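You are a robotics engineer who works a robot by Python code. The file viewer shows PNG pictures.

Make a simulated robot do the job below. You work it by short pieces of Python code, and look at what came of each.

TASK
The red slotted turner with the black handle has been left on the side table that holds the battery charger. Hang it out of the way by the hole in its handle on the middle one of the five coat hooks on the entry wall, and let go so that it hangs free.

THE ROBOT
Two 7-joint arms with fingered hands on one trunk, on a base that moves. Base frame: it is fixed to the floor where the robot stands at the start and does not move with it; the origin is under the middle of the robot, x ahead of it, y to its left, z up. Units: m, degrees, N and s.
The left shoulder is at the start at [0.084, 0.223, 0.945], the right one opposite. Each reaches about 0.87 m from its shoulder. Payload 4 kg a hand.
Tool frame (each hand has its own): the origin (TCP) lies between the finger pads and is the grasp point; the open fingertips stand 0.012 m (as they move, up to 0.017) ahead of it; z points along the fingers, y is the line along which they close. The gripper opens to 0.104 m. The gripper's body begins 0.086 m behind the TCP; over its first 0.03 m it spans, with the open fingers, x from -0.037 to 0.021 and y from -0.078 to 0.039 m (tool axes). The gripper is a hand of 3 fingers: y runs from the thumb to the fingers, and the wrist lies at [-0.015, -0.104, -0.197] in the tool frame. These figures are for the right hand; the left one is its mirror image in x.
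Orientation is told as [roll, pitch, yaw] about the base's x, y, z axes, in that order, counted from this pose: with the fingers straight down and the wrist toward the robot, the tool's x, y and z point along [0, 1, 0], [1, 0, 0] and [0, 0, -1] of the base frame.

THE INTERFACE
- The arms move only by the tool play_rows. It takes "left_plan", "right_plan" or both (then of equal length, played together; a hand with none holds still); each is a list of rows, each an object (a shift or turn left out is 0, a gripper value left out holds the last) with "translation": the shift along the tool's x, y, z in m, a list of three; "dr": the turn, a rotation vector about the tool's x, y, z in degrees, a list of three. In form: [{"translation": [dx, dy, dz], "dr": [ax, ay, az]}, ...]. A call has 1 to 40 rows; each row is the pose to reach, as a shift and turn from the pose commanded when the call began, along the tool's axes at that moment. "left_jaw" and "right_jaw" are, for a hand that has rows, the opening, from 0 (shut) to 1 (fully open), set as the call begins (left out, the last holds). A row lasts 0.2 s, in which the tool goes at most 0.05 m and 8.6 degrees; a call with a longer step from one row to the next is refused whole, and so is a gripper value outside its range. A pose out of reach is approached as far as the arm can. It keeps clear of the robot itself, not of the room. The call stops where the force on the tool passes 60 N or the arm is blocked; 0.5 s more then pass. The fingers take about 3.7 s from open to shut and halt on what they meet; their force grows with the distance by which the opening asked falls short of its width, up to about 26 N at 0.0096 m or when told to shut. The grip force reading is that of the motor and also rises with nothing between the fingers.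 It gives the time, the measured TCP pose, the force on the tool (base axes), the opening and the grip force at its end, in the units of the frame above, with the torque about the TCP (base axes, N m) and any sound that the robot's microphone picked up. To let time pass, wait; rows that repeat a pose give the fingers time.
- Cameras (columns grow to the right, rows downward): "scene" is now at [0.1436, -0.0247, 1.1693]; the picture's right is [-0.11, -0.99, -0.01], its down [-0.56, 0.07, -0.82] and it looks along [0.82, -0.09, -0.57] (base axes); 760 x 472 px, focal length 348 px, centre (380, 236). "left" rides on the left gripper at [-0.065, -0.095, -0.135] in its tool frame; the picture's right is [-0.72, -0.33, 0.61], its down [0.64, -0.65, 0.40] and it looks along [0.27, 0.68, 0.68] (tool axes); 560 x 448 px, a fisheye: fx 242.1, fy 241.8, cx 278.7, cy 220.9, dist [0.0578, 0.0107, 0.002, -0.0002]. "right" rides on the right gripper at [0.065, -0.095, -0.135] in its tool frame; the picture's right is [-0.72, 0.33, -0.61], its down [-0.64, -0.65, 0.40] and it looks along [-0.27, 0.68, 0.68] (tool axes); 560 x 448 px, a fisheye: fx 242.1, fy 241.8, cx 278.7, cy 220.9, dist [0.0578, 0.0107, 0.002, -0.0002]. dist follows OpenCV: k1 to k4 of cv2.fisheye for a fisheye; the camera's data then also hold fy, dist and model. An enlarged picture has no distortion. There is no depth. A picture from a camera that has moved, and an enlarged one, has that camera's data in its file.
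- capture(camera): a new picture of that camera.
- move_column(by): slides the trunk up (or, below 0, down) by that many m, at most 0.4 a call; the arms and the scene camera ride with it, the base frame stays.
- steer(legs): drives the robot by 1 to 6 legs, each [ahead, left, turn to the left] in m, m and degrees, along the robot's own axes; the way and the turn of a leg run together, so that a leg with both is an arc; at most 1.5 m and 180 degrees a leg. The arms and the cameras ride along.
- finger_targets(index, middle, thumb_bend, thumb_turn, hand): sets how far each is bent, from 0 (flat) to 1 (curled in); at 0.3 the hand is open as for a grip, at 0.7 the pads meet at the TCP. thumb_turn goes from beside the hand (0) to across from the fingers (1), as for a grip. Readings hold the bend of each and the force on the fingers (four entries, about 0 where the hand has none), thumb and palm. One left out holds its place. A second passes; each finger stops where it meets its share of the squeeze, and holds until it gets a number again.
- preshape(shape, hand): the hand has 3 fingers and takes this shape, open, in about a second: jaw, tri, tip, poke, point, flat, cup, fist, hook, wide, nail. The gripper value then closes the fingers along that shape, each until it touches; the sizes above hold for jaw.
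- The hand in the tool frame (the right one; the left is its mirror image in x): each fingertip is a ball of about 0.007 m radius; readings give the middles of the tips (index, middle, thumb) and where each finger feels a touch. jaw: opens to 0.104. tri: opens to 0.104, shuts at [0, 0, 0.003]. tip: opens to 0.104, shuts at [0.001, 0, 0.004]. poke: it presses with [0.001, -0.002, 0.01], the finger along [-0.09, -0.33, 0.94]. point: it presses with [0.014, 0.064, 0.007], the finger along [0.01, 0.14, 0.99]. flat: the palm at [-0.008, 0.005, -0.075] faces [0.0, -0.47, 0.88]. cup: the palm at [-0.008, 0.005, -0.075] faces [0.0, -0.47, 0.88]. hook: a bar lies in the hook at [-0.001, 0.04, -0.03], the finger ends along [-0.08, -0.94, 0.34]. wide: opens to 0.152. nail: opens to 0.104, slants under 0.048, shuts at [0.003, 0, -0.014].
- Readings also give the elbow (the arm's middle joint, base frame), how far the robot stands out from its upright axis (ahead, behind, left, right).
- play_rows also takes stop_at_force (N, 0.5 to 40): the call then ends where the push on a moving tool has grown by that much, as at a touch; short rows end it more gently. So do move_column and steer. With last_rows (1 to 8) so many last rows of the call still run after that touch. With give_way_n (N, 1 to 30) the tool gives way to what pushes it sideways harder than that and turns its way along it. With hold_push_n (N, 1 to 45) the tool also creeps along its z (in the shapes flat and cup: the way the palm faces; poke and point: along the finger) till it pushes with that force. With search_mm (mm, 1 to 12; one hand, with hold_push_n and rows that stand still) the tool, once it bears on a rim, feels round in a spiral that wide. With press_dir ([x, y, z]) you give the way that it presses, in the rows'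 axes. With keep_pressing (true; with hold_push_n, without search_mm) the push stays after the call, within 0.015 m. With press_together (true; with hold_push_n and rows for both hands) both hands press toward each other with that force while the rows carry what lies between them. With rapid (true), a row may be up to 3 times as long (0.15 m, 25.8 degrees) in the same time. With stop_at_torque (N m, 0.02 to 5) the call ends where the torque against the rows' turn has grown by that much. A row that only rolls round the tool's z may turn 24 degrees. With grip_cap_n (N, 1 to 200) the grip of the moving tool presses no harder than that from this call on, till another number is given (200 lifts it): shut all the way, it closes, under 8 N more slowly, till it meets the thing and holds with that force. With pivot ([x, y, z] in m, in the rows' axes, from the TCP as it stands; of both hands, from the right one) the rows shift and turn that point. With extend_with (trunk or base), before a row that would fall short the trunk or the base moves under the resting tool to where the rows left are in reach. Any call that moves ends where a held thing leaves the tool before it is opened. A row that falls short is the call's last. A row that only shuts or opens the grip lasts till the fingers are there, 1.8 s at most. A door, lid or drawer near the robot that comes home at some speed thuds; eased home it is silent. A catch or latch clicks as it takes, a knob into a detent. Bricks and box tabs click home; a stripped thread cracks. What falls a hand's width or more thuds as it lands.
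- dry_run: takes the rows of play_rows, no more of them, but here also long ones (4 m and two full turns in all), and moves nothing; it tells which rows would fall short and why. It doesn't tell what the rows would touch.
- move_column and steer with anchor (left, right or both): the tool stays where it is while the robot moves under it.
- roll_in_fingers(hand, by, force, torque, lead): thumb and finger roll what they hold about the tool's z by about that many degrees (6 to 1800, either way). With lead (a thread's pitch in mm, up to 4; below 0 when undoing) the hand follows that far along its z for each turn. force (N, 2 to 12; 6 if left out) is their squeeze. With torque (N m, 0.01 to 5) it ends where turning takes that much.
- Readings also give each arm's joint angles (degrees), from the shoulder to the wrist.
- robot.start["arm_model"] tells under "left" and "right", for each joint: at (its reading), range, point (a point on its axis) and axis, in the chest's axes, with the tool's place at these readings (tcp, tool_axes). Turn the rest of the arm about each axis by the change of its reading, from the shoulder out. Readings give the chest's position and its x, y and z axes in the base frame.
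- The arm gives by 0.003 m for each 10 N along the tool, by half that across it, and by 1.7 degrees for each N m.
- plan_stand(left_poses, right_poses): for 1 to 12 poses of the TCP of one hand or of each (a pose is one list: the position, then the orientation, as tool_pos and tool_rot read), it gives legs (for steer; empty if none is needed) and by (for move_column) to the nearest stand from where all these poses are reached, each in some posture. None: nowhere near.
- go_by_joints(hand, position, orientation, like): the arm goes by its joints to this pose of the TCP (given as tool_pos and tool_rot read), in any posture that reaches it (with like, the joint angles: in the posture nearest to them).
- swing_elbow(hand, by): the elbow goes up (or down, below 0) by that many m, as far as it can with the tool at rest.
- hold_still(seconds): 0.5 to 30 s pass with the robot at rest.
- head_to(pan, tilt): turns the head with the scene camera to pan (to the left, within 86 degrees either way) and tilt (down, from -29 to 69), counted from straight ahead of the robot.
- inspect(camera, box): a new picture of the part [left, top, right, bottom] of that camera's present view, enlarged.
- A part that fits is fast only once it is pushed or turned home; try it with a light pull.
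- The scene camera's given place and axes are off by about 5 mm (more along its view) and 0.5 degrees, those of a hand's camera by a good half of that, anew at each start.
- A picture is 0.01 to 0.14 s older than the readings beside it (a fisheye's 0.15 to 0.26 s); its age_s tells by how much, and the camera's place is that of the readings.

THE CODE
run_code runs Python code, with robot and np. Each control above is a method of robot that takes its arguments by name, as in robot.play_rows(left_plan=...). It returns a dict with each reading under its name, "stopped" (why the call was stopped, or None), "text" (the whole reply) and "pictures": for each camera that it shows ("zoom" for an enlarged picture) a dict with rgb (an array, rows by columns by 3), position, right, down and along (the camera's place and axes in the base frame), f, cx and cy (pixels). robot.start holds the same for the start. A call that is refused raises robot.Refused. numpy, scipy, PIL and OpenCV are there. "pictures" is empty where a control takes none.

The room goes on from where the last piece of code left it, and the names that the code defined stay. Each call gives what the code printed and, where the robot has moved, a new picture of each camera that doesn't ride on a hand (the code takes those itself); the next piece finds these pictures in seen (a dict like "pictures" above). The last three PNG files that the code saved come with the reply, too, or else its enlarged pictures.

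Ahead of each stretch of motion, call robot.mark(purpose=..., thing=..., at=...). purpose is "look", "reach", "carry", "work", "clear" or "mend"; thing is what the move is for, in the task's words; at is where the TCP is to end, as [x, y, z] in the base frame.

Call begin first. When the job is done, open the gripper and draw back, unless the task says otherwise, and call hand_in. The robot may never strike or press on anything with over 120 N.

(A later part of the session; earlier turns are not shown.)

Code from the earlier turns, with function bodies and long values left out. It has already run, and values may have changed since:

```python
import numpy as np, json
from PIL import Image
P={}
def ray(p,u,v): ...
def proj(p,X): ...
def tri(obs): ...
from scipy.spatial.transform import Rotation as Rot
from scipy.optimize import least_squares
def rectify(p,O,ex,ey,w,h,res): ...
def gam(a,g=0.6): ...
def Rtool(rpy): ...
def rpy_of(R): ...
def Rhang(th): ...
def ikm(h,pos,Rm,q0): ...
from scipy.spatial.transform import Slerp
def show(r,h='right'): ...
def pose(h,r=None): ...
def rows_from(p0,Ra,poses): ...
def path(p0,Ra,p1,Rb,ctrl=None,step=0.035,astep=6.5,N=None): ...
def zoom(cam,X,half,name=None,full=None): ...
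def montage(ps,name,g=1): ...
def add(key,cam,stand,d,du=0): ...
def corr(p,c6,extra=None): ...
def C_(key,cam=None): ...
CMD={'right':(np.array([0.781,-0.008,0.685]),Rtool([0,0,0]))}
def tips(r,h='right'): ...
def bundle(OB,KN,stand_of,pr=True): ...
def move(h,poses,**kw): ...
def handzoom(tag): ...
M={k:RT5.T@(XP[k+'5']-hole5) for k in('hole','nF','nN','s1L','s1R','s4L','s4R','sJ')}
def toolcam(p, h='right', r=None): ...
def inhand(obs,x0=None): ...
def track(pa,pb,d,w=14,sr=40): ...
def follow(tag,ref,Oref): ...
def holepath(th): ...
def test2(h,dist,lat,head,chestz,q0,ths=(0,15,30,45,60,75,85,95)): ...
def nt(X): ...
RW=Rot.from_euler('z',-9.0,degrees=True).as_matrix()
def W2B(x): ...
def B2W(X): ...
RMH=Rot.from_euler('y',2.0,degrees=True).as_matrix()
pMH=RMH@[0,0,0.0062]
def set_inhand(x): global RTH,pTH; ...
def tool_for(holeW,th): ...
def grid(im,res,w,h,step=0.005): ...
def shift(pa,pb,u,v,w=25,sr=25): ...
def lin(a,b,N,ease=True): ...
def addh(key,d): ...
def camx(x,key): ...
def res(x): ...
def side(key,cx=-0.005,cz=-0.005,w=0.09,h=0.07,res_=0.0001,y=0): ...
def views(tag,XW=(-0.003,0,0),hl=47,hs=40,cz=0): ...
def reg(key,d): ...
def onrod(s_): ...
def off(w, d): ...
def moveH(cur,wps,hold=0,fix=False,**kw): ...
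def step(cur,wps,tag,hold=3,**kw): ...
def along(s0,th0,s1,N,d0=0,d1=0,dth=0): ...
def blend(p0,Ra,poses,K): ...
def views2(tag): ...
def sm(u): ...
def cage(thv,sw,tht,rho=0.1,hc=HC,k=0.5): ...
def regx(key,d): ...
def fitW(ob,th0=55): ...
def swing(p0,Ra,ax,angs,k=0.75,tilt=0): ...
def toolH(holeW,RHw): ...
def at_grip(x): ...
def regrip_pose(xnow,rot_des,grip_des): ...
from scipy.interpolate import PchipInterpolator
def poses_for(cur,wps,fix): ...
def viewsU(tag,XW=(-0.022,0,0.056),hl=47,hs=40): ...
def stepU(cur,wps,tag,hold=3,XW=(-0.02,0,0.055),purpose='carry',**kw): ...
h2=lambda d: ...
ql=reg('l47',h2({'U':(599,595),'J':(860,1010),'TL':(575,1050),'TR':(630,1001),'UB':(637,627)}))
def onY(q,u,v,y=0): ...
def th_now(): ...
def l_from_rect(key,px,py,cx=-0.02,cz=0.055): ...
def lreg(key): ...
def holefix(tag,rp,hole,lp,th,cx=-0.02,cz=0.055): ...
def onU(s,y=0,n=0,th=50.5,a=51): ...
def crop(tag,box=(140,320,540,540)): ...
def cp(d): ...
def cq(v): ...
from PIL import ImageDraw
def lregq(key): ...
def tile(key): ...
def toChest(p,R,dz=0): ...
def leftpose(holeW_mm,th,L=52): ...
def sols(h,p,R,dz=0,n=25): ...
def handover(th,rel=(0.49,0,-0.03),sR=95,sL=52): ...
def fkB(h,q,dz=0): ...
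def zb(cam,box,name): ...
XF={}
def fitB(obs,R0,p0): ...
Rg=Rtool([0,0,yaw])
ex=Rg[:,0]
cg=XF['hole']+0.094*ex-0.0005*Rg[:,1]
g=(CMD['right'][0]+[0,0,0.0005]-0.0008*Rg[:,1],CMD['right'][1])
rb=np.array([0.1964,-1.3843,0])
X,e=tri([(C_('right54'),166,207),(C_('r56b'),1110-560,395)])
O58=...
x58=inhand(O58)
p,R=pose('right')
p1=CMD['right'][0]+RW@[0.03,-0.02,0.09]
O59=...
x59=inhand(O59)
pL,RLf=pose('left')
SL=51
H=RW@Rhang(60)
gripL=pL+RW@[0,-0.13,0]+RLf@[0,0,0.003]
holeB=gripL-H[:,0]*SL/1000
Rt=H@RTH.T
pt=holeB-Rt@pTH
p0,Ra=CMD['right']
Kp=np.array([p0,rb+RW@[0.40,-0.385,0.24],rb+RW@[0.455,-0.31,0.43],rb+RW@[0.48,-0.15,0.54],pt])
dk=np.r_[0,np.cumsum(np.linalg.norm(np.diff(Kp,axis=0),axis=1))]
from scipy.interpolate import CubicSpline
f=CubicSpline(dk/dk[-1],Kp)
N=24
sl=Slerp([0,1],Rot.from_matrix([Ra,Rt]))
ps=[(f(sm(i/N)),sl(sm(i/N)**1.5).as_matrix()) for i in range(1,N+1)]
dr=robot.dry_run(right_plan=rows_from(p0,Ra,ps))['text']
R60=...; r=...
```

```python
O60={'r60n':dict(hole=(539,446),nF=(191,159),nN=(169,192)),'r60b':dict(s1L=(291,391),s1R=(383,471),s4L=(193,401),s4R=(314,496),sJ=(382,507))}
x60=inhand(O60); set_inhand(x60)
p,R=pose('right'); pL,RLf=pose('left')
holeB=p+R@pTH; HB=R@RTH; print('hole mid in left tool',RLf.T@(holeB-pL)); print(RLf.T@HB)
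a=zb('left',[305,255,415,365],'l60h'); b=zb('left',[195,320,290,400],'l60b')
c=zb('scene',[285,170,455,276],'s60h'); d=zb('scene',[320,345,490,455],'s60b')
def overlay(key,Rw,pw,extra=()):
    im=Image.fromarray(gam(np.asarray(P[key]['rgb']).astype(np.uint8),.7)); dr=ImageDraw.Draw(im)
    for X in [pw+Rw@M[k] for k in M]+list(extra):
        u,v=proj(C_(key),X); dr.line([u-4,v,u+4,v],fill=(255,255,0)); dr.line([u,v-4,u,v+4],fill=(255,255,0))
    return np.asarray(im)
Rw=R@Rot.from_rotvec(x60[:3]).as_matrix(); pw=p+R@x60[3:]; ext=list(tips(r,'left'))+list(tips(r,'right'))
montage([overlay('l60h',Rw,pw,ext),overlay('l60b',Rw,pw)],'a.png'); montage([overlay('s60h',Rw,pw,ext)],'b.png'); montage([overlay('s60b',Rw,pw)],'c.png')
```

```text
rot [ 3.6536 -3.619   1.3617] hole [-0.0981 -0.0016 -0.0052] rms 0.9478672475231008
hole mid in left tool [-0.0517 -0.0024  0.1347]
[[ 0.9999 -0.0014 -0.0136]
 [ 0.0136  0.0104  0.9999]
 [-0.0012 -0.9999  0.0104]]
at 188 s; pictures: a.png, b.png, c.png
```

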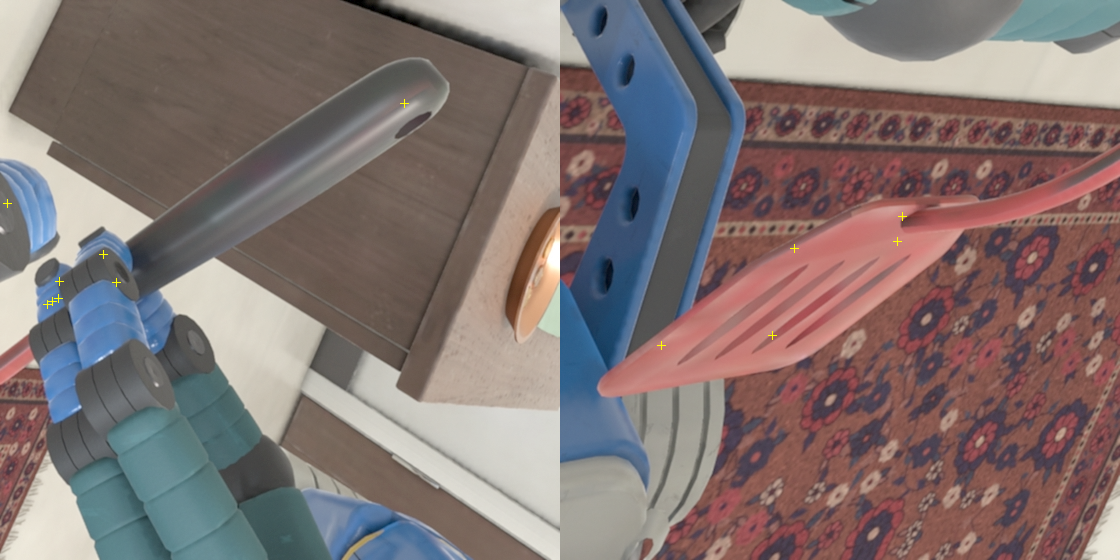

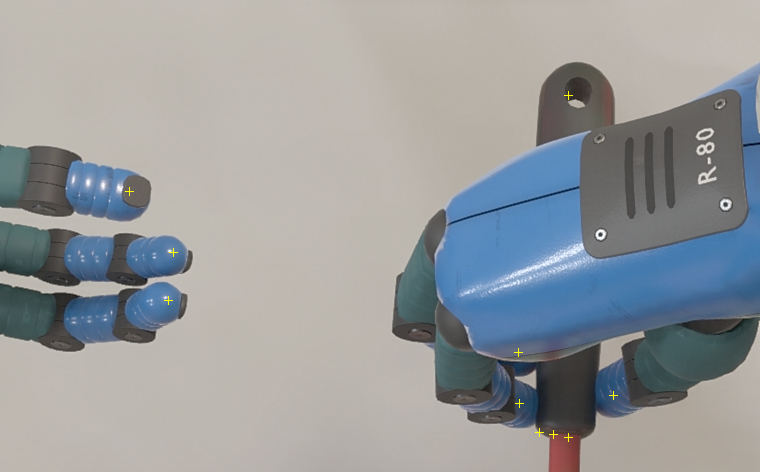

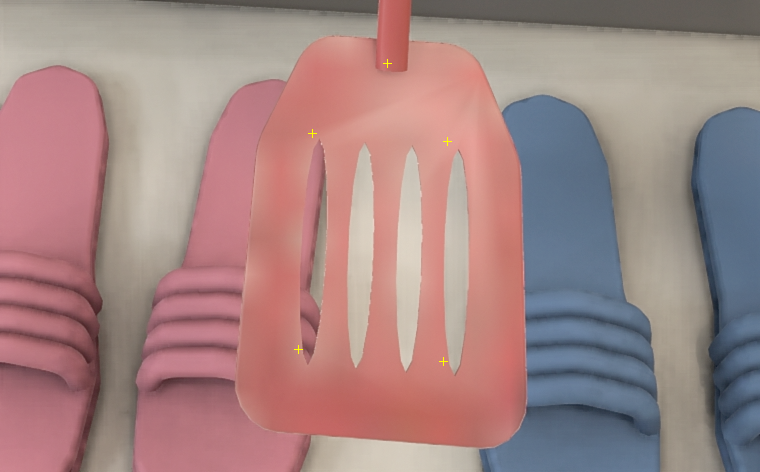

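```python
def regpts(key,Xs,uvs):
    p=C_(key)
    def f(x):
        q=corr(p,x); return np.concatenate([proj(q,X)-uv for X,uv in zip(Xs,uvs)]+[x/[.002,.002,.001,.001,.001,.001]])
    return least_squares(f,np.zeros(6),x_scale=0.01).x
xs=regpts('s60h',tips(r,'left'),[(130,200),(168,255),(163,302)]); print(xs)
OL={'hole':('l60h',(413,124)),'s1L':('l60b',(120,364)),'s1R':('l60b',(247,265)),'s4L':('l60b',(226,347)),'s4R':('l60b',(349,255)),'sJ':('l60b',(343,222))}
OS={'hole':('s60h',(578,92)),'s1L':('s60b',(308,364)),'s1R':('s60b',(320,140)),'s4L':('s60b',(455,376)),'s4R':('s60b',(459,149)),'sJ':('s60b',(392,71)),'nC':('s60h',(565,434))}
for k in OL:
    X,e=tri([(C_(OL[k][0]),*OL[k][1]),(corr(C_(OS[k][0]),xs),*OS[k][1])]); print(k,((X-pL)@RLf*1000).round(1),e,'by right hand',((pw+Rw@M[k]-pL)@RLf*1000).round(1))
def fitG(ob,R0,p0):
    def f(x):
        R=Rot.from_rotvec(x[:3]).as_matrix()@R0
        return np.concatenate([(proj(q,x[3:]+R@M[k])-uv)*w for q,k,uv,w in ob])
    so=least_squares(f,np.r_[0,0,0,p0],x_scale=0.01); print('rms',np.sqrt(np.mean(so.fun**2)).round(2)); return so.x[3:],Rot.from_rotvec(so.x[:3]).as_matrix()@R0
ob=[(C_(v[0]),k,np.array(v[1]),2 if k=='hole' else .5) for k,v in OL.items() if k!='sJ']+[(corr(C_(v[0]),xs),k,np.array(v[1]),2 if k in('hole','nC') else .3) for k,v in OS.items() if k!='sJ']
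pw2,Rw2=fitG(ob,Rw,pw); print('top in left tool',((pw2-pL)@RLf*1000).round(1)); print(RLf.T@Rw2@RMH); print('mid',((pw2+Rw2@pMH-pL)@RLf*1000).round(1))
# side profile of the handle: left view rectified to the handle's middle plane
HB2=Rw2@RMH; hm2=pw2+Rw2@pMH
montage([grid(gam(rectify(C_('l60h'),hm2+HB2[:,0]*0.05,HB2[:,0],HB2[:,2],0.15,0.06,0.000125),.7),0.000125,0.15,0.06,0.005)],'a.png')
montage([grid(gam(rectify(ql,W2B(np.array([-37.7,1.8,72.0])/1000+Rhang(49.3)[:,0]*0.05),RW@Rhang(49.3)[:,0],RW@Rhang(49.3)[:,2],0.15,0.06,0.000125),.7),0.000125,0.15,0.06,0.005)],'b.png')
montage([grid(gam(rectify(C_('r54h'),XF['hole']+ex*0.05+[0,0,-0.005],Rg[:,0],Rg[:,1],0.15,0.06,0.000125),.7),0.000125,0.15,0.06,0.005)],'c.png')
```

```text
[-0.0302  0.0125  0.0009 -0.0029 -0.0172 -0.0181]
hole [-52.  -13.  142.1] [0.0027, 0.0027] by right hand [-51.6  -8.6 134.6]
s1L [261.1   7.5 123.4] [0.0033, 0.0033] by right hand [251.8  10.5 114.7]
s1R [202.9   9.3 122.4] [0.0016, 0.0016] by right hand [197.   11.4 115.5]
s4L [262.    9.5 164.7] [0.0025, 0.0025] by right hand [251.9  10.3 154.1]
s4R [203.3  11.  163.6] [0.001, 0.001] by right hand [196.6  12.1 154. ]
sJ [183.   11.5 142.4] [0.0003, 0.0003] by right hand [176.7  10.2 136. ]
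rms 7.53
top in left tool [-51.1 -12.3 142.4]
[[ 0.9999 -0.0029 -0.0111]
 [ 0.0111 -0.0168  0.9998]
 [-0.0031 -0.9999 -0.0168]]
mid [-51.2  -6.1 142.3]
at 188 s; pictures: a.png, b.png, c.png
```

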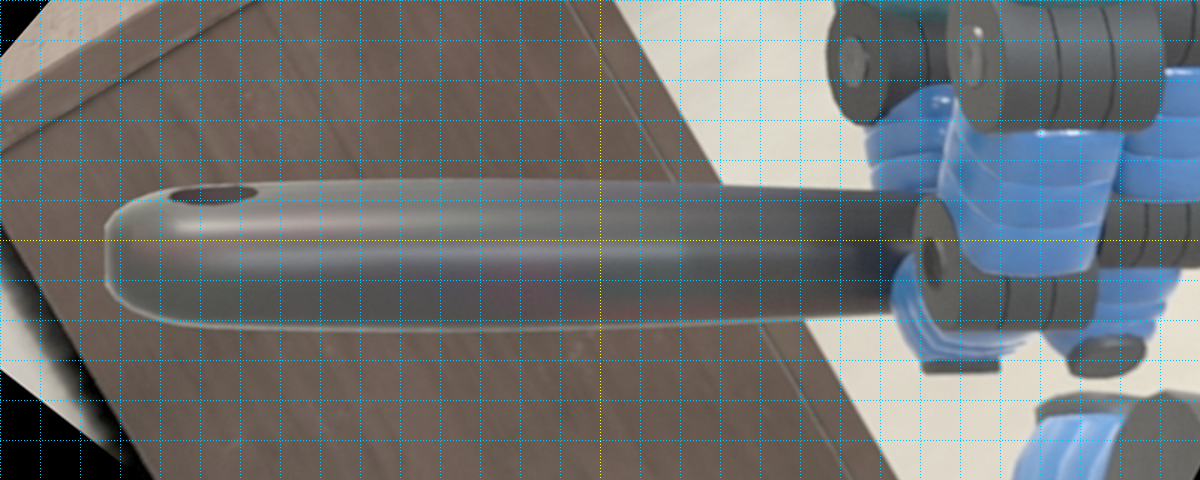

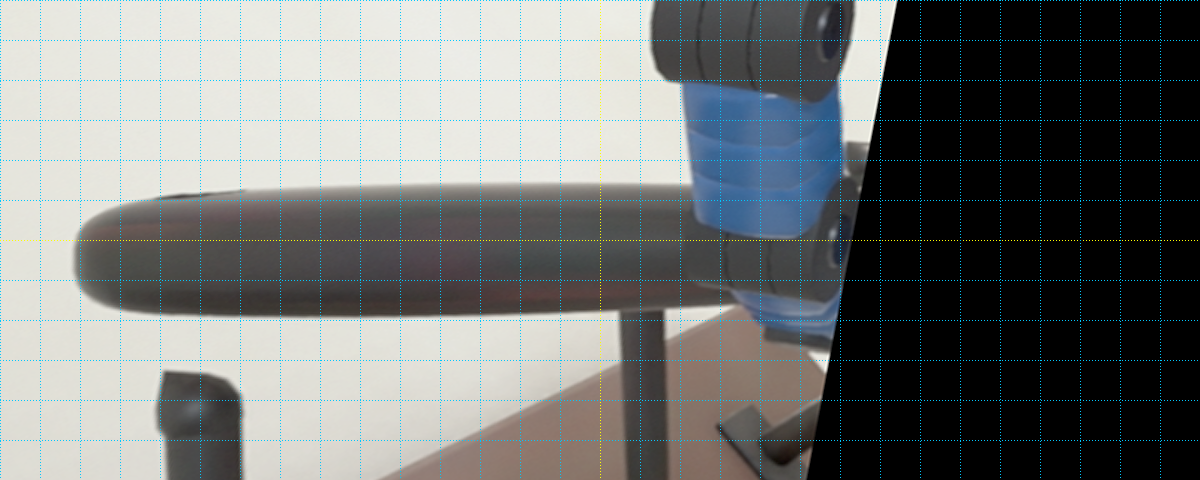

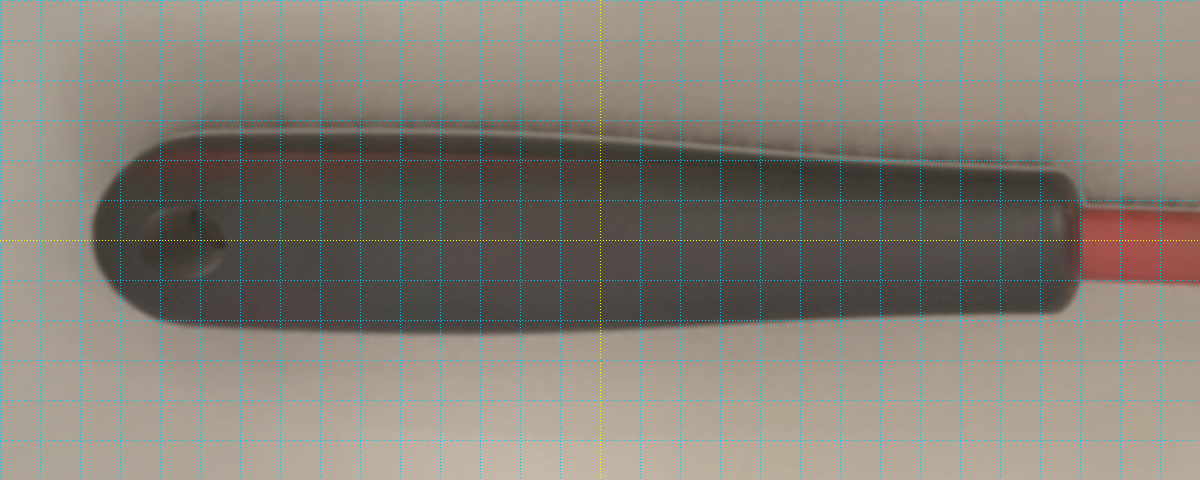

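```python
xs=regpts('s60h',tips(r,'left'),[(168,255),(163,302),(130,200)]); print(xs,proj(corr(C_('s60h'),xs),tips(r,'left')))
for k in OL:
    X,e=tri([(C_(OL[k][0]),*OL[k][1]),(corr(C_(OS[k][0]),xs),*OS[k][1])]); print(k,((X-pL)@RLf*1000).round(1),e,'by right hand',((pw+Rw@M[k]-pL)@RLf*1000).round(1))
ob=[(C_(v[0]),k,np.array(v[1]),2 if k=='hole' else .5) for k,v in OL.items() if k!='sJ']+[(corr(C_(v[0]),xs),k,np.array(v[1]),2 if k in('hole','nC') else .3) for k,v in OS.items() if k!='sJ']
pw2,Rw2=fitG(ob,Rw,pw); print('top in left tool',((pw2-pL)@RLf*1000).round(1)); print(RLf.T@Rw2@RMH); print('mid',((pw2+Rw2@pMH-pL)@RLf*1000).round(1))
HB2=Rw2@RMH; hm2=pw2+Rw2@pMH
tr=tips(r,'right'); print('right tips in left tool',((tr-pL)@RLf*1000).round(1))
montage([grid(gam(rectify(C_('l60h'),hm2+HB2[:,0]*0.05,HB2[:,0],HB2[:,2],0.15,0.06,0.000125),.7),0.000125,0.15,0.06,0.005)],'a.png')
zb('left',[230,195,340,330],'l60t'); montage([overlay('l60t',Rw2,pw2,ext)],'b.png')
```

```text
[ 0.0002  0.0024 -0.0001 -0.     -0.0012 -0.001 ] [[170.6005 256.7305]
 [164.7201 304.0389]
 [126.1295 196.2519]]
hole [-50.8 -13.3 138.5] [0.0011, 0.0011] by right hand [-51.6  -8.6 134.6]
s1L [253.1   5.6 119.6] [0.0013, 0.0013] by right hand [251.8  10.5 114.7]
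s1R [197.6   7.5 119. ] [0.0003, 0.0003] by right hand [197.   11.4 115.5]
s4L [253.5   7.2 158.9] [0.0009, 0.0009] by right hand [251.9  10.3 154.1]
s4R [197.4   8.9 158.3] [0.0001, 0.0001] by right hand [196.6  12.1 154. ]
sJ [178.3   9.7 138.2] [0.0005, 0.0005] by right hand [176.7  10.2 136. ]
rms 3.16
top in left tool [-51.  -12.9 138.5]
[[ 0.9999  0.0035 -0.0147]
 [ 0.0147 -0.015   0.9998]
 [ 0.0033 -0.9999 -0.0151]]
mid [-51.1  -6.7 138.4]
right tips in left tool [[ 51.3  -1.1 123.5]
 [ 35.4  -2.1 122.6]
 [ 47.1  -0.5 152. ]]
at 188 s; pictures: a.png, b.png
```

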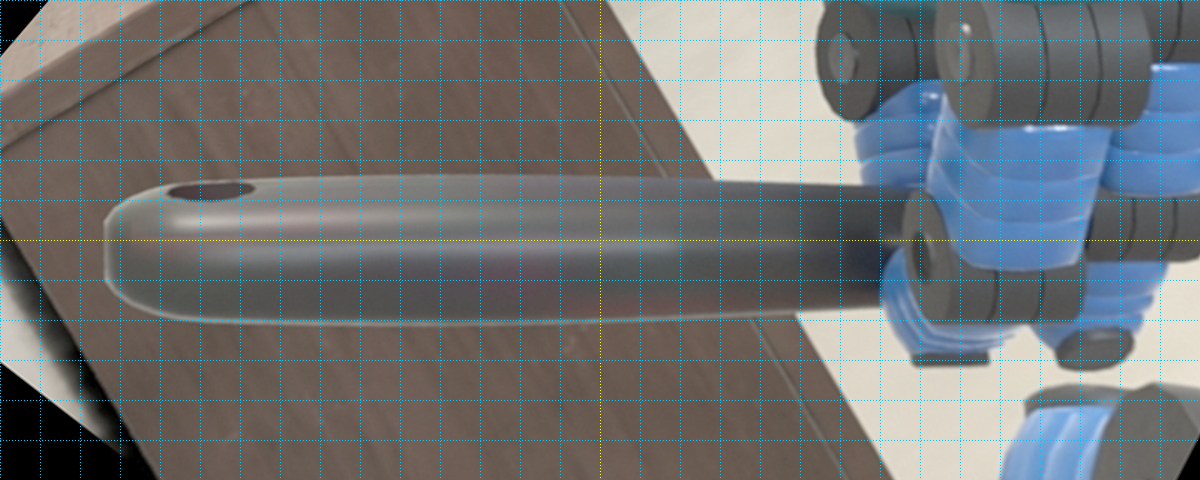

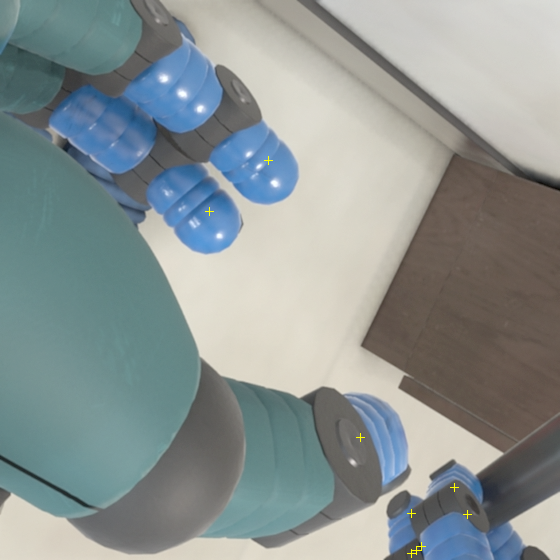

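```python
CMD['left']=pose('left'); p0,Ra=CMD['left']
tg=(p0+Ra@[-0.001,-0.0012,0.1345],Ra@Rot.from_euler('z',0.5,degrees=True).as_matrix())
robot.mark(purpose='mend',thing='red slotted turner',at=tg[0].tolist())
ps=path(p0,Ra,*tg,N=9)
dr=robot.dry_run(left_plan=rows_from(p0,Ra,ps))['text']; print(dr)
if dr.startswith('every'):
    r=move('left',ps+[ps[-1]]); R61=r; show(r)
    pL,RLf=pose('left'); ext=list(tips(r,'left'))+list(tips(r,'right'))
    zb('left',[240,190,380,330],'l61t'); zoom('scene',pL,60,'s61'); hz=handzoom('61')
    montage([overlay('l61t',Rw2,pw2,ext),overlay('r61n',Rw2,pw2,ext)],'a.png'); montage([overlay('s61',Rw2,pw2,ext)],'b.png')
```

```text
every row is in reach
left fingertips at the last pose, as now bent (base frame): [[0.747, -1.475, 0.557], [0.732, -1.472, 0.549], [0.712, -1.468, 0.605]]
t 191.0 stopped: None
   tool_pos [0.7285, -1.4676, 0.5794]
   tool_rot [-89.9, 59.5, -9.1]
   force [0.7, 0.1, -0.1]
   moment [-0.02, 0.0, -0.01]
   gripper_width 0.042
   grip_force 0.0
   finger forces [0.0, 0.0, 0.0, 0.0, 0.1, 0.0]
   fingertips [[-0.0059, 0.0293, 0.0039], [0.0114, 0.0295, 0.0041], [0.0001, -0.0304, 0.0024]]
   joint angles [43.0, 43.8, -22.5, 116.9, 81.5, -66.1, 132.8]
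   elbow [0.5588, -1.024, 0.4939]
   {"left joints allow a turn about the tool's z of": [360.0, -100.0], 'trunk travel left (down, up)': [-0.051, 0.889], 'robot x, y, heading': [0.1964, -1.3843, -8.4], 'stands out': [0.581, 0.334, 0.486, 0.449], 'chest position': [0.2031, -1.3849, 0.6396], 'head pan, tilt': [3.0, 37.9]}
   {"left joints allow a turn about the tool's z of": [360.0, -100.0]}
t 191.0 stopped: None
   tool_pos [0.6846, -1.4595, 0.5594]
   tool_rot [-29.3, -2.0, 83.3]
   force [-0.8, -1.1, -1.1]
   moment [0.03, -0.06, 0.0]
   gripper_width 0.0139
   grip_force 16.0
   finger forces [9.0, 5.0, 0.0, 0.0, 14.0, 0.0]
   fingertips [[0.0044, 0.0115, 0.0044], [-0.0115, 0.0121, 0.0032], [0.0008, -0.0171, 0.0035]]
   joint angles [58.4, 41.1, -29.1, 125.0, 70.6, -81.7, -21.2]
   elbow [0.4914, -1.8031, 0.5508]
   {"left joints allow a turn about the tool's z of": [360.0, -100.0], 'trunk travel left (down, up)': [-0.051, 0.889], 'robot x, y, heading': [0.1964, -1.3843, -8.4], 'stands out': [0.581, 0.334, 0.486, 0.449], 'chest position': [0.2031, -1.3849, 0.6396], 'head pan, tilt': [3.0, 37.9]}
   {'right_touch': [[0.0047, 0.0062, 0.0038], [-0.0105, 0.007, 0.0031], [0.0002, -0.0118, 0.0027]]}
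at 191 s; pictures: scene, a.png, b.png
```

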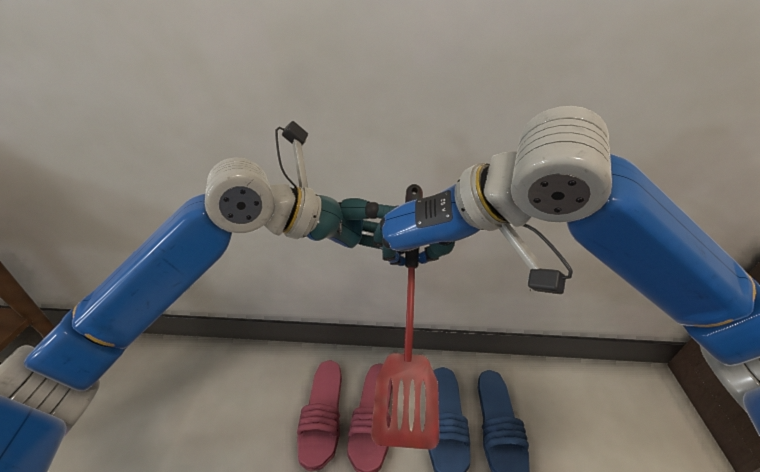

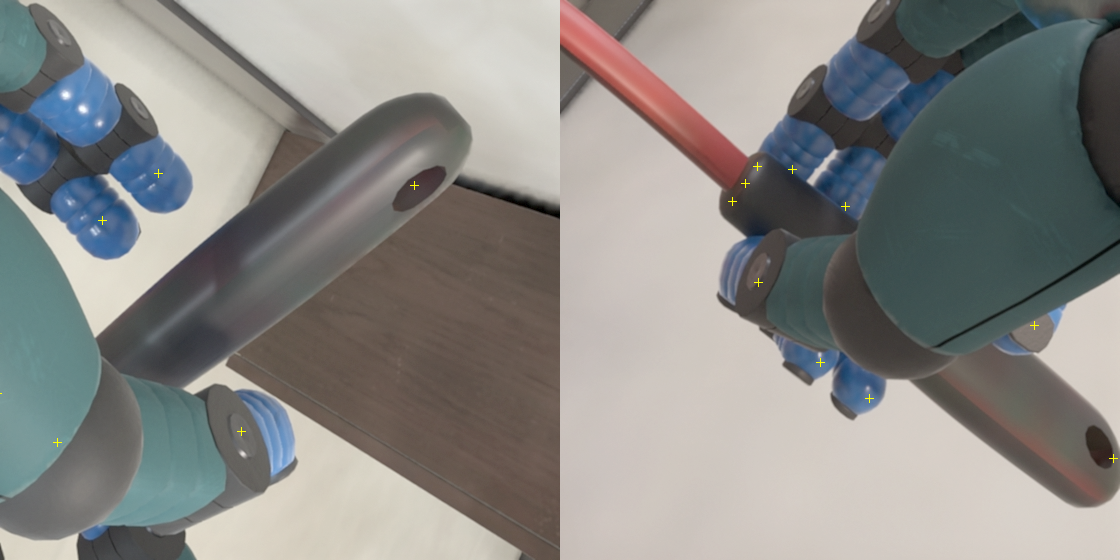

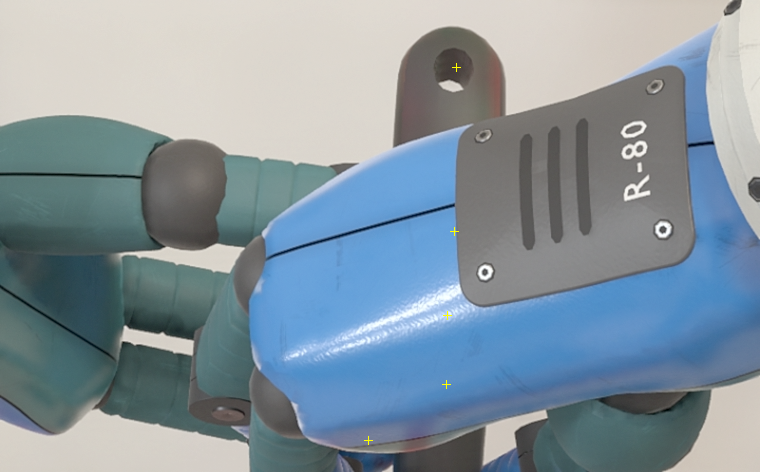

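```python
cG=hm2+HB2[:,0]*0.051+HB2[:,2]*0.0012
print('handle centre in left tool (from view 60)',((cG-pL)@RLf*1000).round(1)); print(RLf.T@HB2)
pL0,RL0=pose('left',R60)
def ontool(q,u,v,p_,R_,ax,val):
    o,d=ray(q,u,v); o=R_.T@(o-p_); d=R_.T@d; return (o+d*(val-o[ax])/d[ax])*1000
print('thumb joint edge',ontool(corr(C_('s60h'),xs),30,158,pL0,RL0,1,-0.048),ontool(corr(C_('s61'),xs),335,168,pL,RLf,1,-0.048))
X,e=tri([(C_('l61t'),419,189),(corr(C_('s61'),xs),453,69)]); print('hole top in left tool now',((X-pL)@RLf*1000).round(1),e,'predicted',((pw2-pL)@RLf*1000).round(1))
print('handle edges by scene',[ontool(corr(C_('s61'),xs),u,v,pL,RLf,1,-0.003).round(1) for u,v in((394,135),(506,108),(416,462),(484,455))])
print('right tips',((tips(r,'right')-pL)@RLf*1000).round(1))
for uv,t_ in zip(((161,182),(106,228)),r['left_fingertips']): print(ontool(C_('l61t'),*uv,pL,RLf,2,t_[2]),np.array(t_)*1000)
montage([grid(gam(rectify(C_('l61t'),pL+RLf@[-0.02,0,0.002],RLf[:,0],RLf[:,1],0.12,0.09,0.000125),.7),0.000125,0.12,0.09,0.005)],'a.png')
```

```text
handle centre in left tool (from view 60) [ 2.  -5.1  2.3]
[[ 1.      0.0004 -0.0077]
 [ 0.0078 -0.0133  0.9999]
 [ 0.0003 -0.9999 -0.0133]]
thumb joint edge [ -2.6871 -48.     -22.9331] [ -6.5017 -48.     -21.9253]
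hole top in left tool now [-49.4 -13.9   2.8] [0.0002, 0.0002] predicted [-49.  -12.9   2.4]
handle edges by scene [array([-38. ,  -3. ,  -9.7]), array([-46.1,  -3. ,  15.7]), array([40.7, -3. , -2. ]), array([38.3, -3. , 12.5])]
right tips [[ 53.3  -1.7 -12.6]
 [ 37.4  -2.6 -13.5]
 [ 49.1  -1.1  15.9]]
[-5.6499 26.785   3.9   ] [-5.9 29.3  3.9]
[11.2991 27.2101  4.1   ] [11.4 29.5  4.1]
at 191 s; pictures: a.png
```

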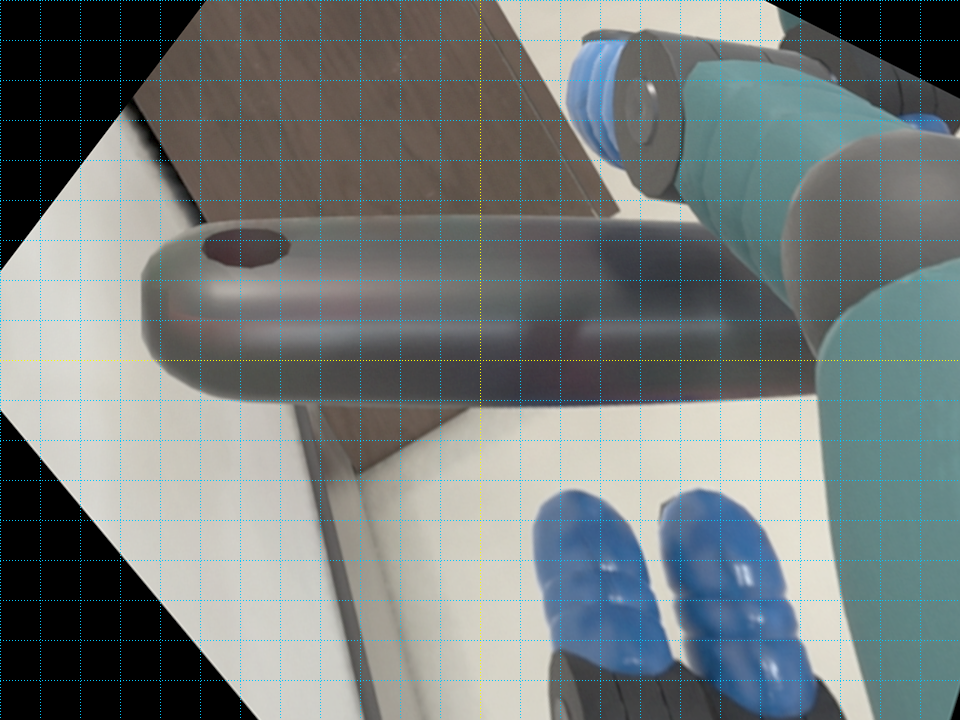

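```python
p0,Ra=CMD['left']; tg=(p0+Ra@[0,-0.002,-0.0009],Ra)
robot.mark(purpose='mend',thing='red slotted turner',at=tg[0].tolist())
r=move('left',[tg]*7,left_jaw=0.0,grip_cap_n=20); R62=r; show(r)
pL,RLf=pose('left'); ext=list(tips(r,'left'))+list(tips(r,'right'))
zb('left',[240,190,380,330],'l62t'); zoom('scene',pL,60,'s62'); hz=handzoom('62')
montage([overlay('l62t',Rw2,pw2,ext),overlay('r62n',Rw2,pw2,ext)],'a.png'); montage([P['r61b'],P['r62b']],'b.png',.75)
montage([grid(gam(rectify(C_('l62t'),pL+RLf@[-0.02,0,0.003],RLf[:,0],RLf[:,1],0.12,0.09,0.000125),.7),0.000125,0.12,0.09,0.005)],'c.png')
```

```text
t 192.7 stopped: None
   tool_pos [0.7261, -1.4668, 0.5802]
   tool_rot [-89.9, 59.5, -9.1]
   force [0.0, 0.0, 1.1]
   moment [0.0, 0.0, 0.0]
   gripper_width 0.007
   grip_force 19.6
   finger forces [10.8, 6.9, 0.0, 0.0, 17.9, 0.1]
   fingertips [[-0.006, 0.0114, 0.0043], [0.0112, 0.0117, 0.0051], [0.0009, -0.0132, 0.0024]]
   joint angles [42.9, 44.1, -22.3, 117.2, 81.7, -66.2, 133.0]
   elbow [0.5539, -1.0241, 0.4945]
   {"left joints allow a turn about the tool's z of": [360.0, -100.0], 'trunk travel left (down, up)': [-0.051, 0.889], 'robot x, y, heading': [0.1964, -1.3843, -8.3], 'stands out': [0.579, 0.334, 0.487, 0.449], 'chest position': [0.2031, -1.3849, 0.6396], 'head pan, tilt': [3.0, 37.9]}
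   {'left_mean force': [0.2, 0.09, 0.05], 'left_touch': [[-0.0056, 0.0067, 0.004], [0.0109, 0.0061, 0.0035], [-0.0003, -0.0088, 0.0032]], "left joints allow a turn about the tool's z of": [360.0, -100.0]}
t 192.7 stopped: None
   tool_pos [0.6845, -1.4595, 0.5593]
   tool_rot [-29.3, -2.0, 83.3]
   force [-1.0, 0.1, -1.2]
   moment [-0.03, -0.03, 0.01]
   gripper_width 0.0139
   grip_force 15.5
   finger forces [8.8, 5.6, 0.0, 0.0, 14.3, 0.1]
   fingertips [[0.0044, 0.0115, 0.0044], [-0.0115, 0.0121, 0.0032], [0.0008, -0.0171, 0.0035]]
   joint angles [58.4, 41.1, -29.1, 125.0, 70.6, -81.7, -21.2]
   elbow [0.4914, -1.8031, 0.5508]
   {"left joints allow a turn about the tool's z of": [360.0, -100.0], 'trunk travel left (down, up)': [-0.051, 0.889], 'robot x, y, heading': [0.1964, -1.3843, -8.3], 'stands out': [0.579, 0.334, 0.487, 0.449], 'chest position': [0.2031, -1.3849, 0.6396], 'head pan, tilt': [3.0, 37.9]}
   {'right_mean force': [-0.25, -0.27, -0.84], 'right_touch': [[0.0044, 0.0055, 0.0044], [-0.0117, 0.0071, 0.0024], [0.0004, -0.0116, 0.0027]]}
at 193 s; pictures: scene, a.png, b.png, c.png
```

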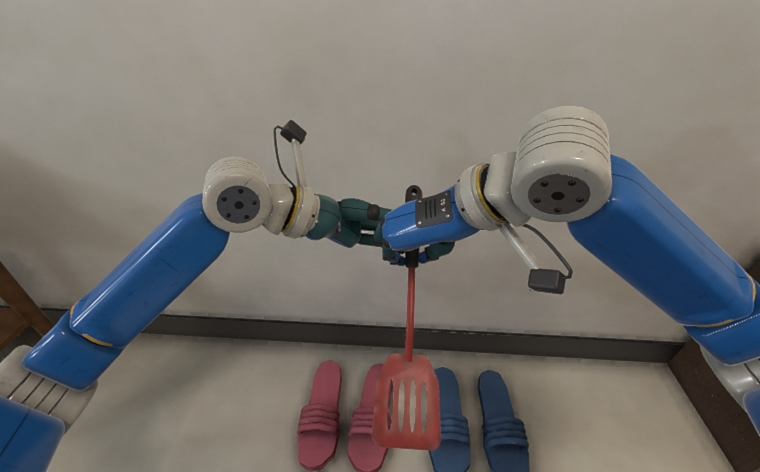

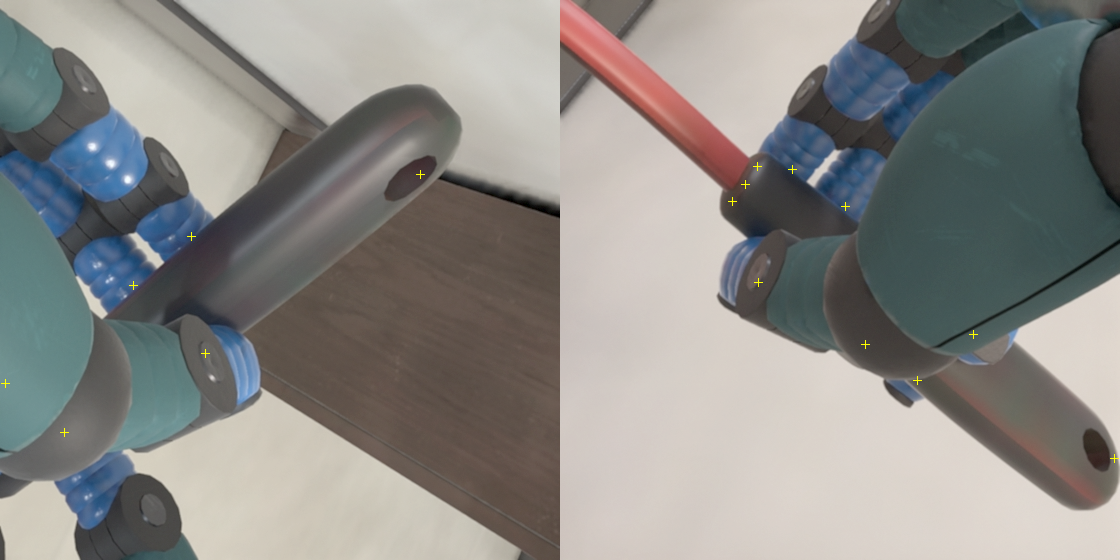

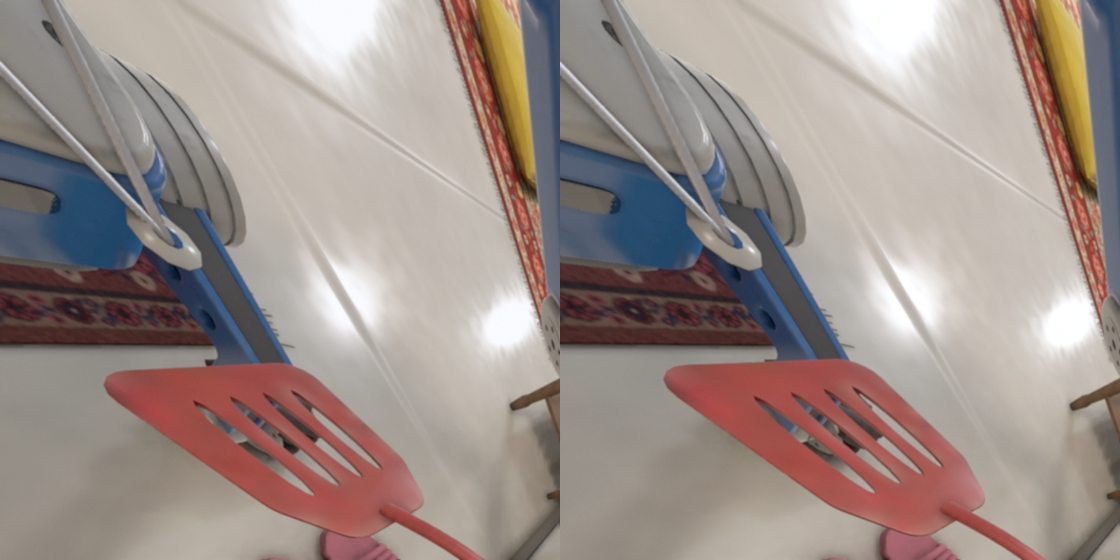

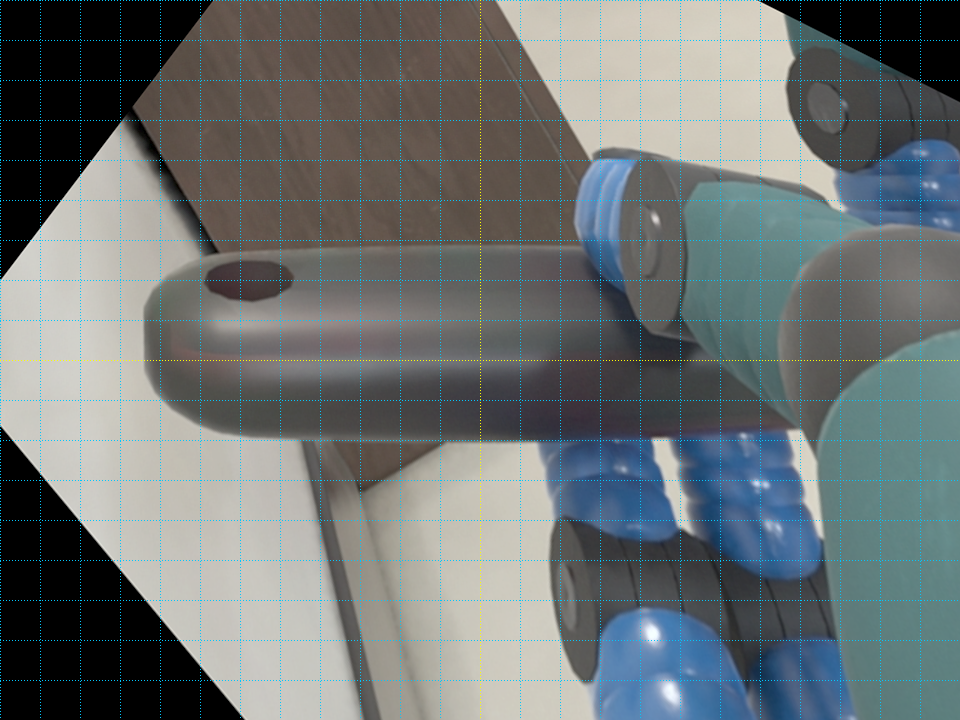

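```python
CMD['right']=pose('right'); p0,Ra=CMD['right']
park=rb+RW@[0.40,-0.22,0.60]; Rpark=Rtool([-20,0,65])
Kp=np.array([p0,p0+Ra@[0.004,0,-0.022],p0+Ra@[0.015,-0.02,-0.052],p0+Ra@[0.035,-0.10,-0.075],park]); dk=np.r_[0,np.cumsum(np.linalg.norm(np.diff(Kp,axis=0),axis=1))]
f=PchipInterpolator(dk/dk[-1],Kp); N=12; sl=Slerp([0,1],Rot.from_matrix([Ra,Rpark]))
ps=[(p0,Ra)]*2+[(f(sm(i/N)**1.2),sl(sm(i/N)**2).as_matrix()) for i in range(1,N+1)]
print([((p_-p0)@Ra*1000).round(0).tolist() for p_,_ in ps])
dr=robot.dry_run(right_plan=rows_from(p0,Ra,ps))['text']; print(dr)
if dr.startswith('every'):
    robot.mark(purpose='clear',thing='red slotted turner',at=park.tolist())
    r=move('right',ps,right_jaw=0.38); R63=r; show(r,'left')
    pL,RLf=pose('left')
    zb('left',[240,190,380,330],'l63t'); zoom('scene',pL,60,'s63'); zoom('scene',pL+RLf[:,0]*0.22,85,'s63b')
    montage([P['l62t'],P['l63t']],'a.png',.7); montage([P['s63'],P['s63b']],'b.png',.7)
```

```text
[[0.0, 0.0, 0.0], [0.0, 0.0, 0.0], [1.0, 0.0, -7.0], [3.0, 0.0, -19.0], [8.0, -5.0, -36.0], [15.0, -20.0, -52.0], [22.0, -42.0, -61.0], [29.0, -71.0, -69.0], [35.0, -101.0, -75.0], [43.0, -130.0, -81.0], [50.0, -158.0, -85.0], [57.0, -183.0, -89.0], [62.0, -203.0, -91.0], [66.0, -217.0, -92.0]]
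every row is in reach
right fingertips at the last pose, as now bent (base frame): [[0.559, -1.653, 0.595], [0.573, -1.658, 0.601], [0.552, -1.68, 0.598]]
t 197.4 stopped: None
   tool_pos [0.5585, -1.6652, 0.5995]
   tool_rot [-20.1, 0.0, 65.2]
   force [0.2, 0.1, 0.0]
   moment [0.02, 0.01, 0.0]
   gripper_width 0.0389
   grip_force 0.0
   finger forces [0.1, 0.0, 0.0, 0.1, 0.1, 0.0]
   fingertips [[0.0063, 0.0262, 0.0044], [-0.0105, 0.0265, 0.0039], [0.0001, -0.0283, 0.003]]
   joint angles [31.8, 64.4, 15.9, 137.2, 99.4, -96.5, -16.4]
   elbow [0.3329, -1.9113, 0.553]
   {"right joints allow a turn about the tool's z of": [20.0, -180.0], 'trunk travel left (down, up)': [-0.051, 0.889], 'robot x, y, heading': [0.1964, -1.3843, -8.4], 'stands out': [0.579, 0.334, 0.487, 0.584], 'chest position': [0.2025, -1.3849, 0.6378], 'head pan, tilt': [3.0, 37.9]}
   {"right joints allow a turn about the tool's z of": [20.0, -180.0]}
t 197.4 stopped: None
   tool_pos [0.7268, -1.4662, 0.5813]
   tool_rot [-89.6, 59.4, -8.9]
   force [0.3, -0.4, 0.1]
   moment [0.01, -0.07, 0.03]
   gripper_width 0.0069
   grip_force 19.8
   finger forces [12.5, 9.0, 0.0, 0.0, 20.6, 0.1]
   fingertips [[-0.0072, 0.0103, 0.0035], [0.0097, 0.0104, 0.0047], [-0.0007, -0.0132, 0.0028]]
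   joint angles [42.8, 44.0, -22.3, 117.2, 81.6, -66.1, 132.8]
   elbow [0.5539, -1.0241, 0.4945]
   {"right joints allow a turn about the tool's z of": [20.0, -180.0], 'trunk travel left (down, up)': [-0.051, 0.889], 'robot x, y, heading': [0.1964, -1.3843, -8.4], 'stands out': [0.579, 0.334, 0.487, 0.584], 'chest position': [0.2025, -1.3849, 0.6378], 'head pan, tilt': [3.0, 37.9]}
   {'left_touch': [[-0.0064, 0.0054, 0.0029], [0.0098, 0.0067, 0.0046], [-0.0006, -0.0088, 0.0027]]}
at 197 s; pictures: scene, a.png, b.png
```

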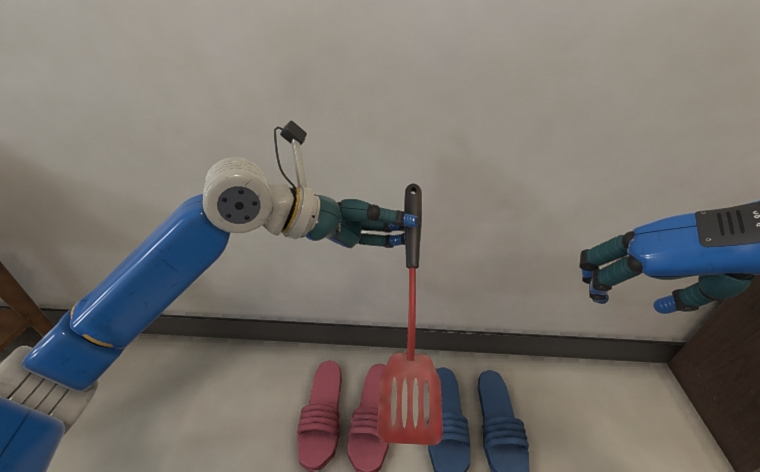

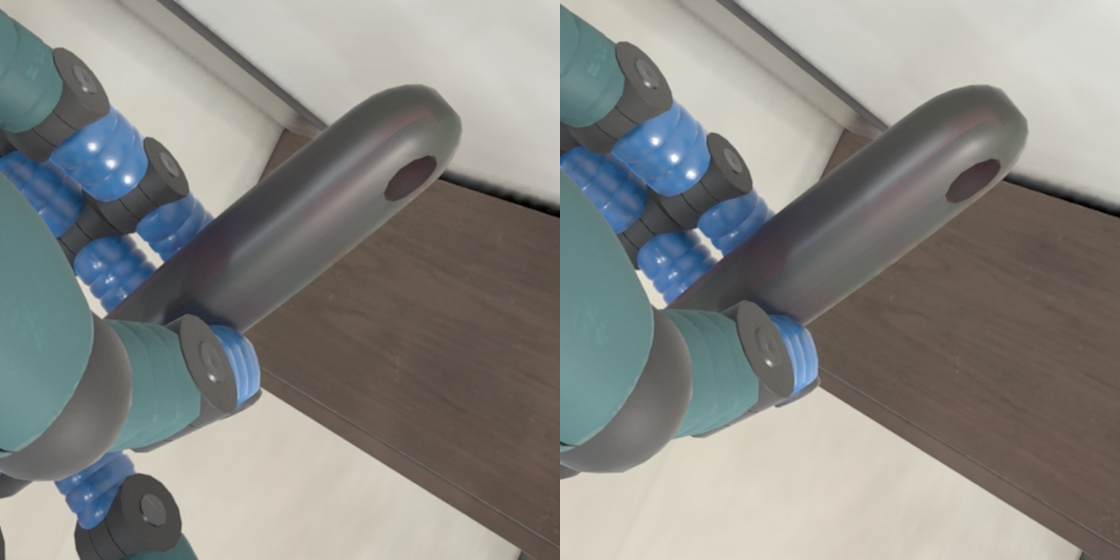

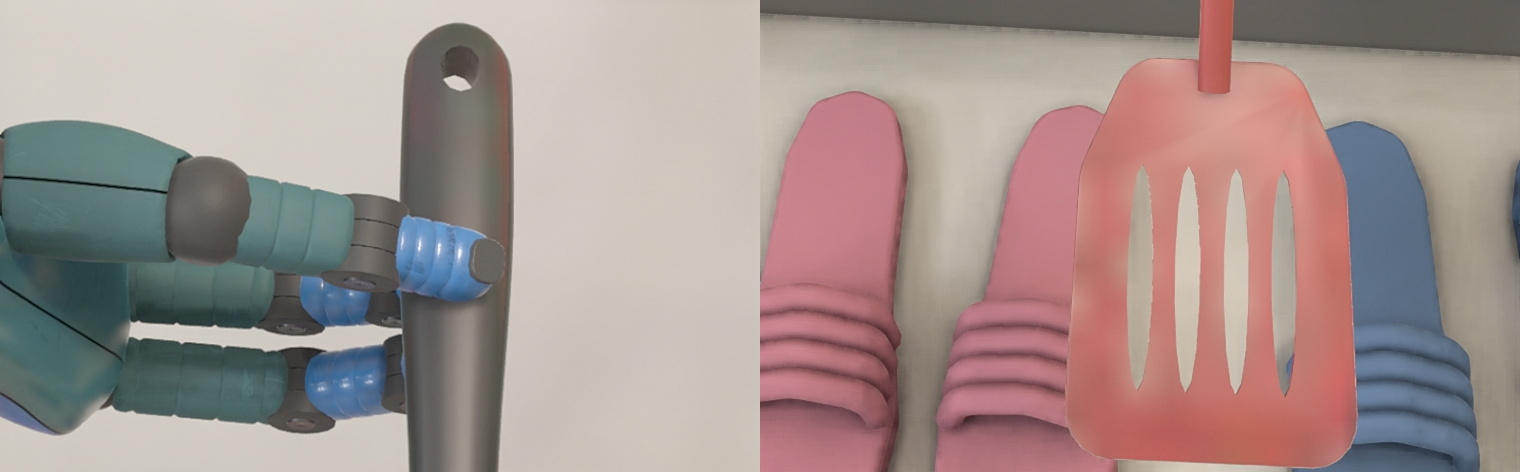

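```python
print('handle edges by scene',[ontool(corr(C_('s63'),xs),u,v,pL,RLf,1,-0.002).round(1) for u,v in((402,130),(513,130),(409,462),(502,462))],'thumb',ontool(corr(C_('s63'),xs),468,268,pL,RLf,1,-0.0132), proj(corr(C_('s63'),xs),tips(r,'left')))
ob=[(C_('l63t'),'hole',np.array((413,181)),2)]+[(corr(C_(c_),xs),k,np.array(uv),w_) for c_,k,uv,w_ in(('s63','hole',(460,68),2),('s63b','s1R',(383,166),.5),('s63b','s1L',(378,392),.5),('s63b','s4R',(524,171),.5),('s63b','s4L',(525,397),.5))]
pw3,Rw3=fitG(ob,Rw2,pw2); print('top in left tool',((pw3-pL)@RLf*1000).round(1)); print(RLf.T@Rw3@RMH)
X,e=tri([(C_('l63t'),413,181),(corr(C_('s63'),xs),460,68)]); print('hole top',((X-pL)@RLf*1000).round(1),e)
robot.mark(purpose='carry',thing='red slotted turner',at=(pL+[0,0,0.88]).tolist())
r=robot.move_column(by=0.4)
zb('left',[240,190,380,330],'l64t'); print(r['left_finger forces'],r['left_fingertips'],r.get('left_touch'),[shift(P['l63t'],P['l64t'],*uv,w=30,sr=15).round(2) for uv in((413,181),(215,350),(165,165))])
if not r['stopped'] and r['left_finger forces'][4]>12:
    r=robot.move_column(by=0.4)
    if not r['stopped']: r=robot.move_column(by=0.08)
show(r,'left'); R65=r
pL,RLf=pose('left'); zb('left',[240,190,380,330],'l65t'); zoom('scene',pL,60,'s65')
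print([shift(P['l63t'],P['l65t'],*uv,w=30,sr=15).round(2) for uv in((413,181),(215,350),(165,165))])
montage([P['l65t'],P['s65']],'a.png',.7)
```

```text
handle edges by scene [array([-39.5,  -2. ,  -9.3]), array([-40.7,  -2. ,  16. ]), array([40.4, -2. , -4.6]), array([39.3, -2. , 15.3])] thumb [ -0.8342 -13.2      6.2306] [[450.845  283.7867]
 [453.8033 353.0246]
 [452.1173 267.8473]]
rms 5.39
top in left tool [-49.3 -11.1   2.5]
[[ 0.9988  0.0272 -0.041 ]
 [ 0.0422 -0.0471  0.998 ]
 [ 0.0253 -0.9985 -0.0482]]
hole top [-49.6 -11.3   2.6] [0.0013, 0.0013]
[12.8, 8.3, 0.1, 0.1, 20.4, 0.0] [[-0.0072, 0.0103, 0.0035], [0.0097, 0.011, 0.0039], [-0.0018, -0.0132, 0.0029]] [[-0.0079, 0.0067, 0.0034], [0.0098, 0.0061, 0.004], [-0.001, -0.0076, 0.003]] [array([-15.  ,  -6.37,   0.61]), array([ 4.23, -4.95,  0.98]), array([-0.16, -0.02,  0.45])]
t 210.1 stopped: None
   tool_pos [0.7272, -1.4692, 1.4605]
   tool_rot [-89.6, 59.5, -9.0]
   force [-0.2, -0.1, -0.1]
   moment [0.01, -0.08, -0.01]
   gripper_width 0.0072
   grip_force 19.9
   finger forces [12.4, 9.1, 0.0, 0.0, 21.0, 0.0]
   fingertips [[-0.0072, 0.0103, 0.0035], [0.0105, 0.0107, 0.0054], [-0.0011, -0.0131, 0.0028]]
   joint angles [42.0, 44.4, -22.0, 119.2, 81.1, -66.2, 134.2]
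   elbow [0.5501, -1.0185, 1.3701]
   {'trunk travel left (down, up)': [-0.931, 0.009], 'robot x, y, heading': [0.1964, -1.3843, -8.3], 'stands out': [0.58, 0.334, 0.489, 0.586], 'chest position': [0.2126, -1.3869, 1.5178], 'head pan, tilt': [3.0, 37.9]}
   {'left_touch': [[-0.0069, 0.0066, 0.0031], [0.0097, 0.0068, 0.0037], [-0.0009, -0.0071, 0.0039]]}
[array([-2.65, -8.73,  0.5 ]), array([ 1.8 , -1.98,  0.97]), array([ 0.06, -0.66,  0.63])]
at 210 s; pictures: scene, a.png
```

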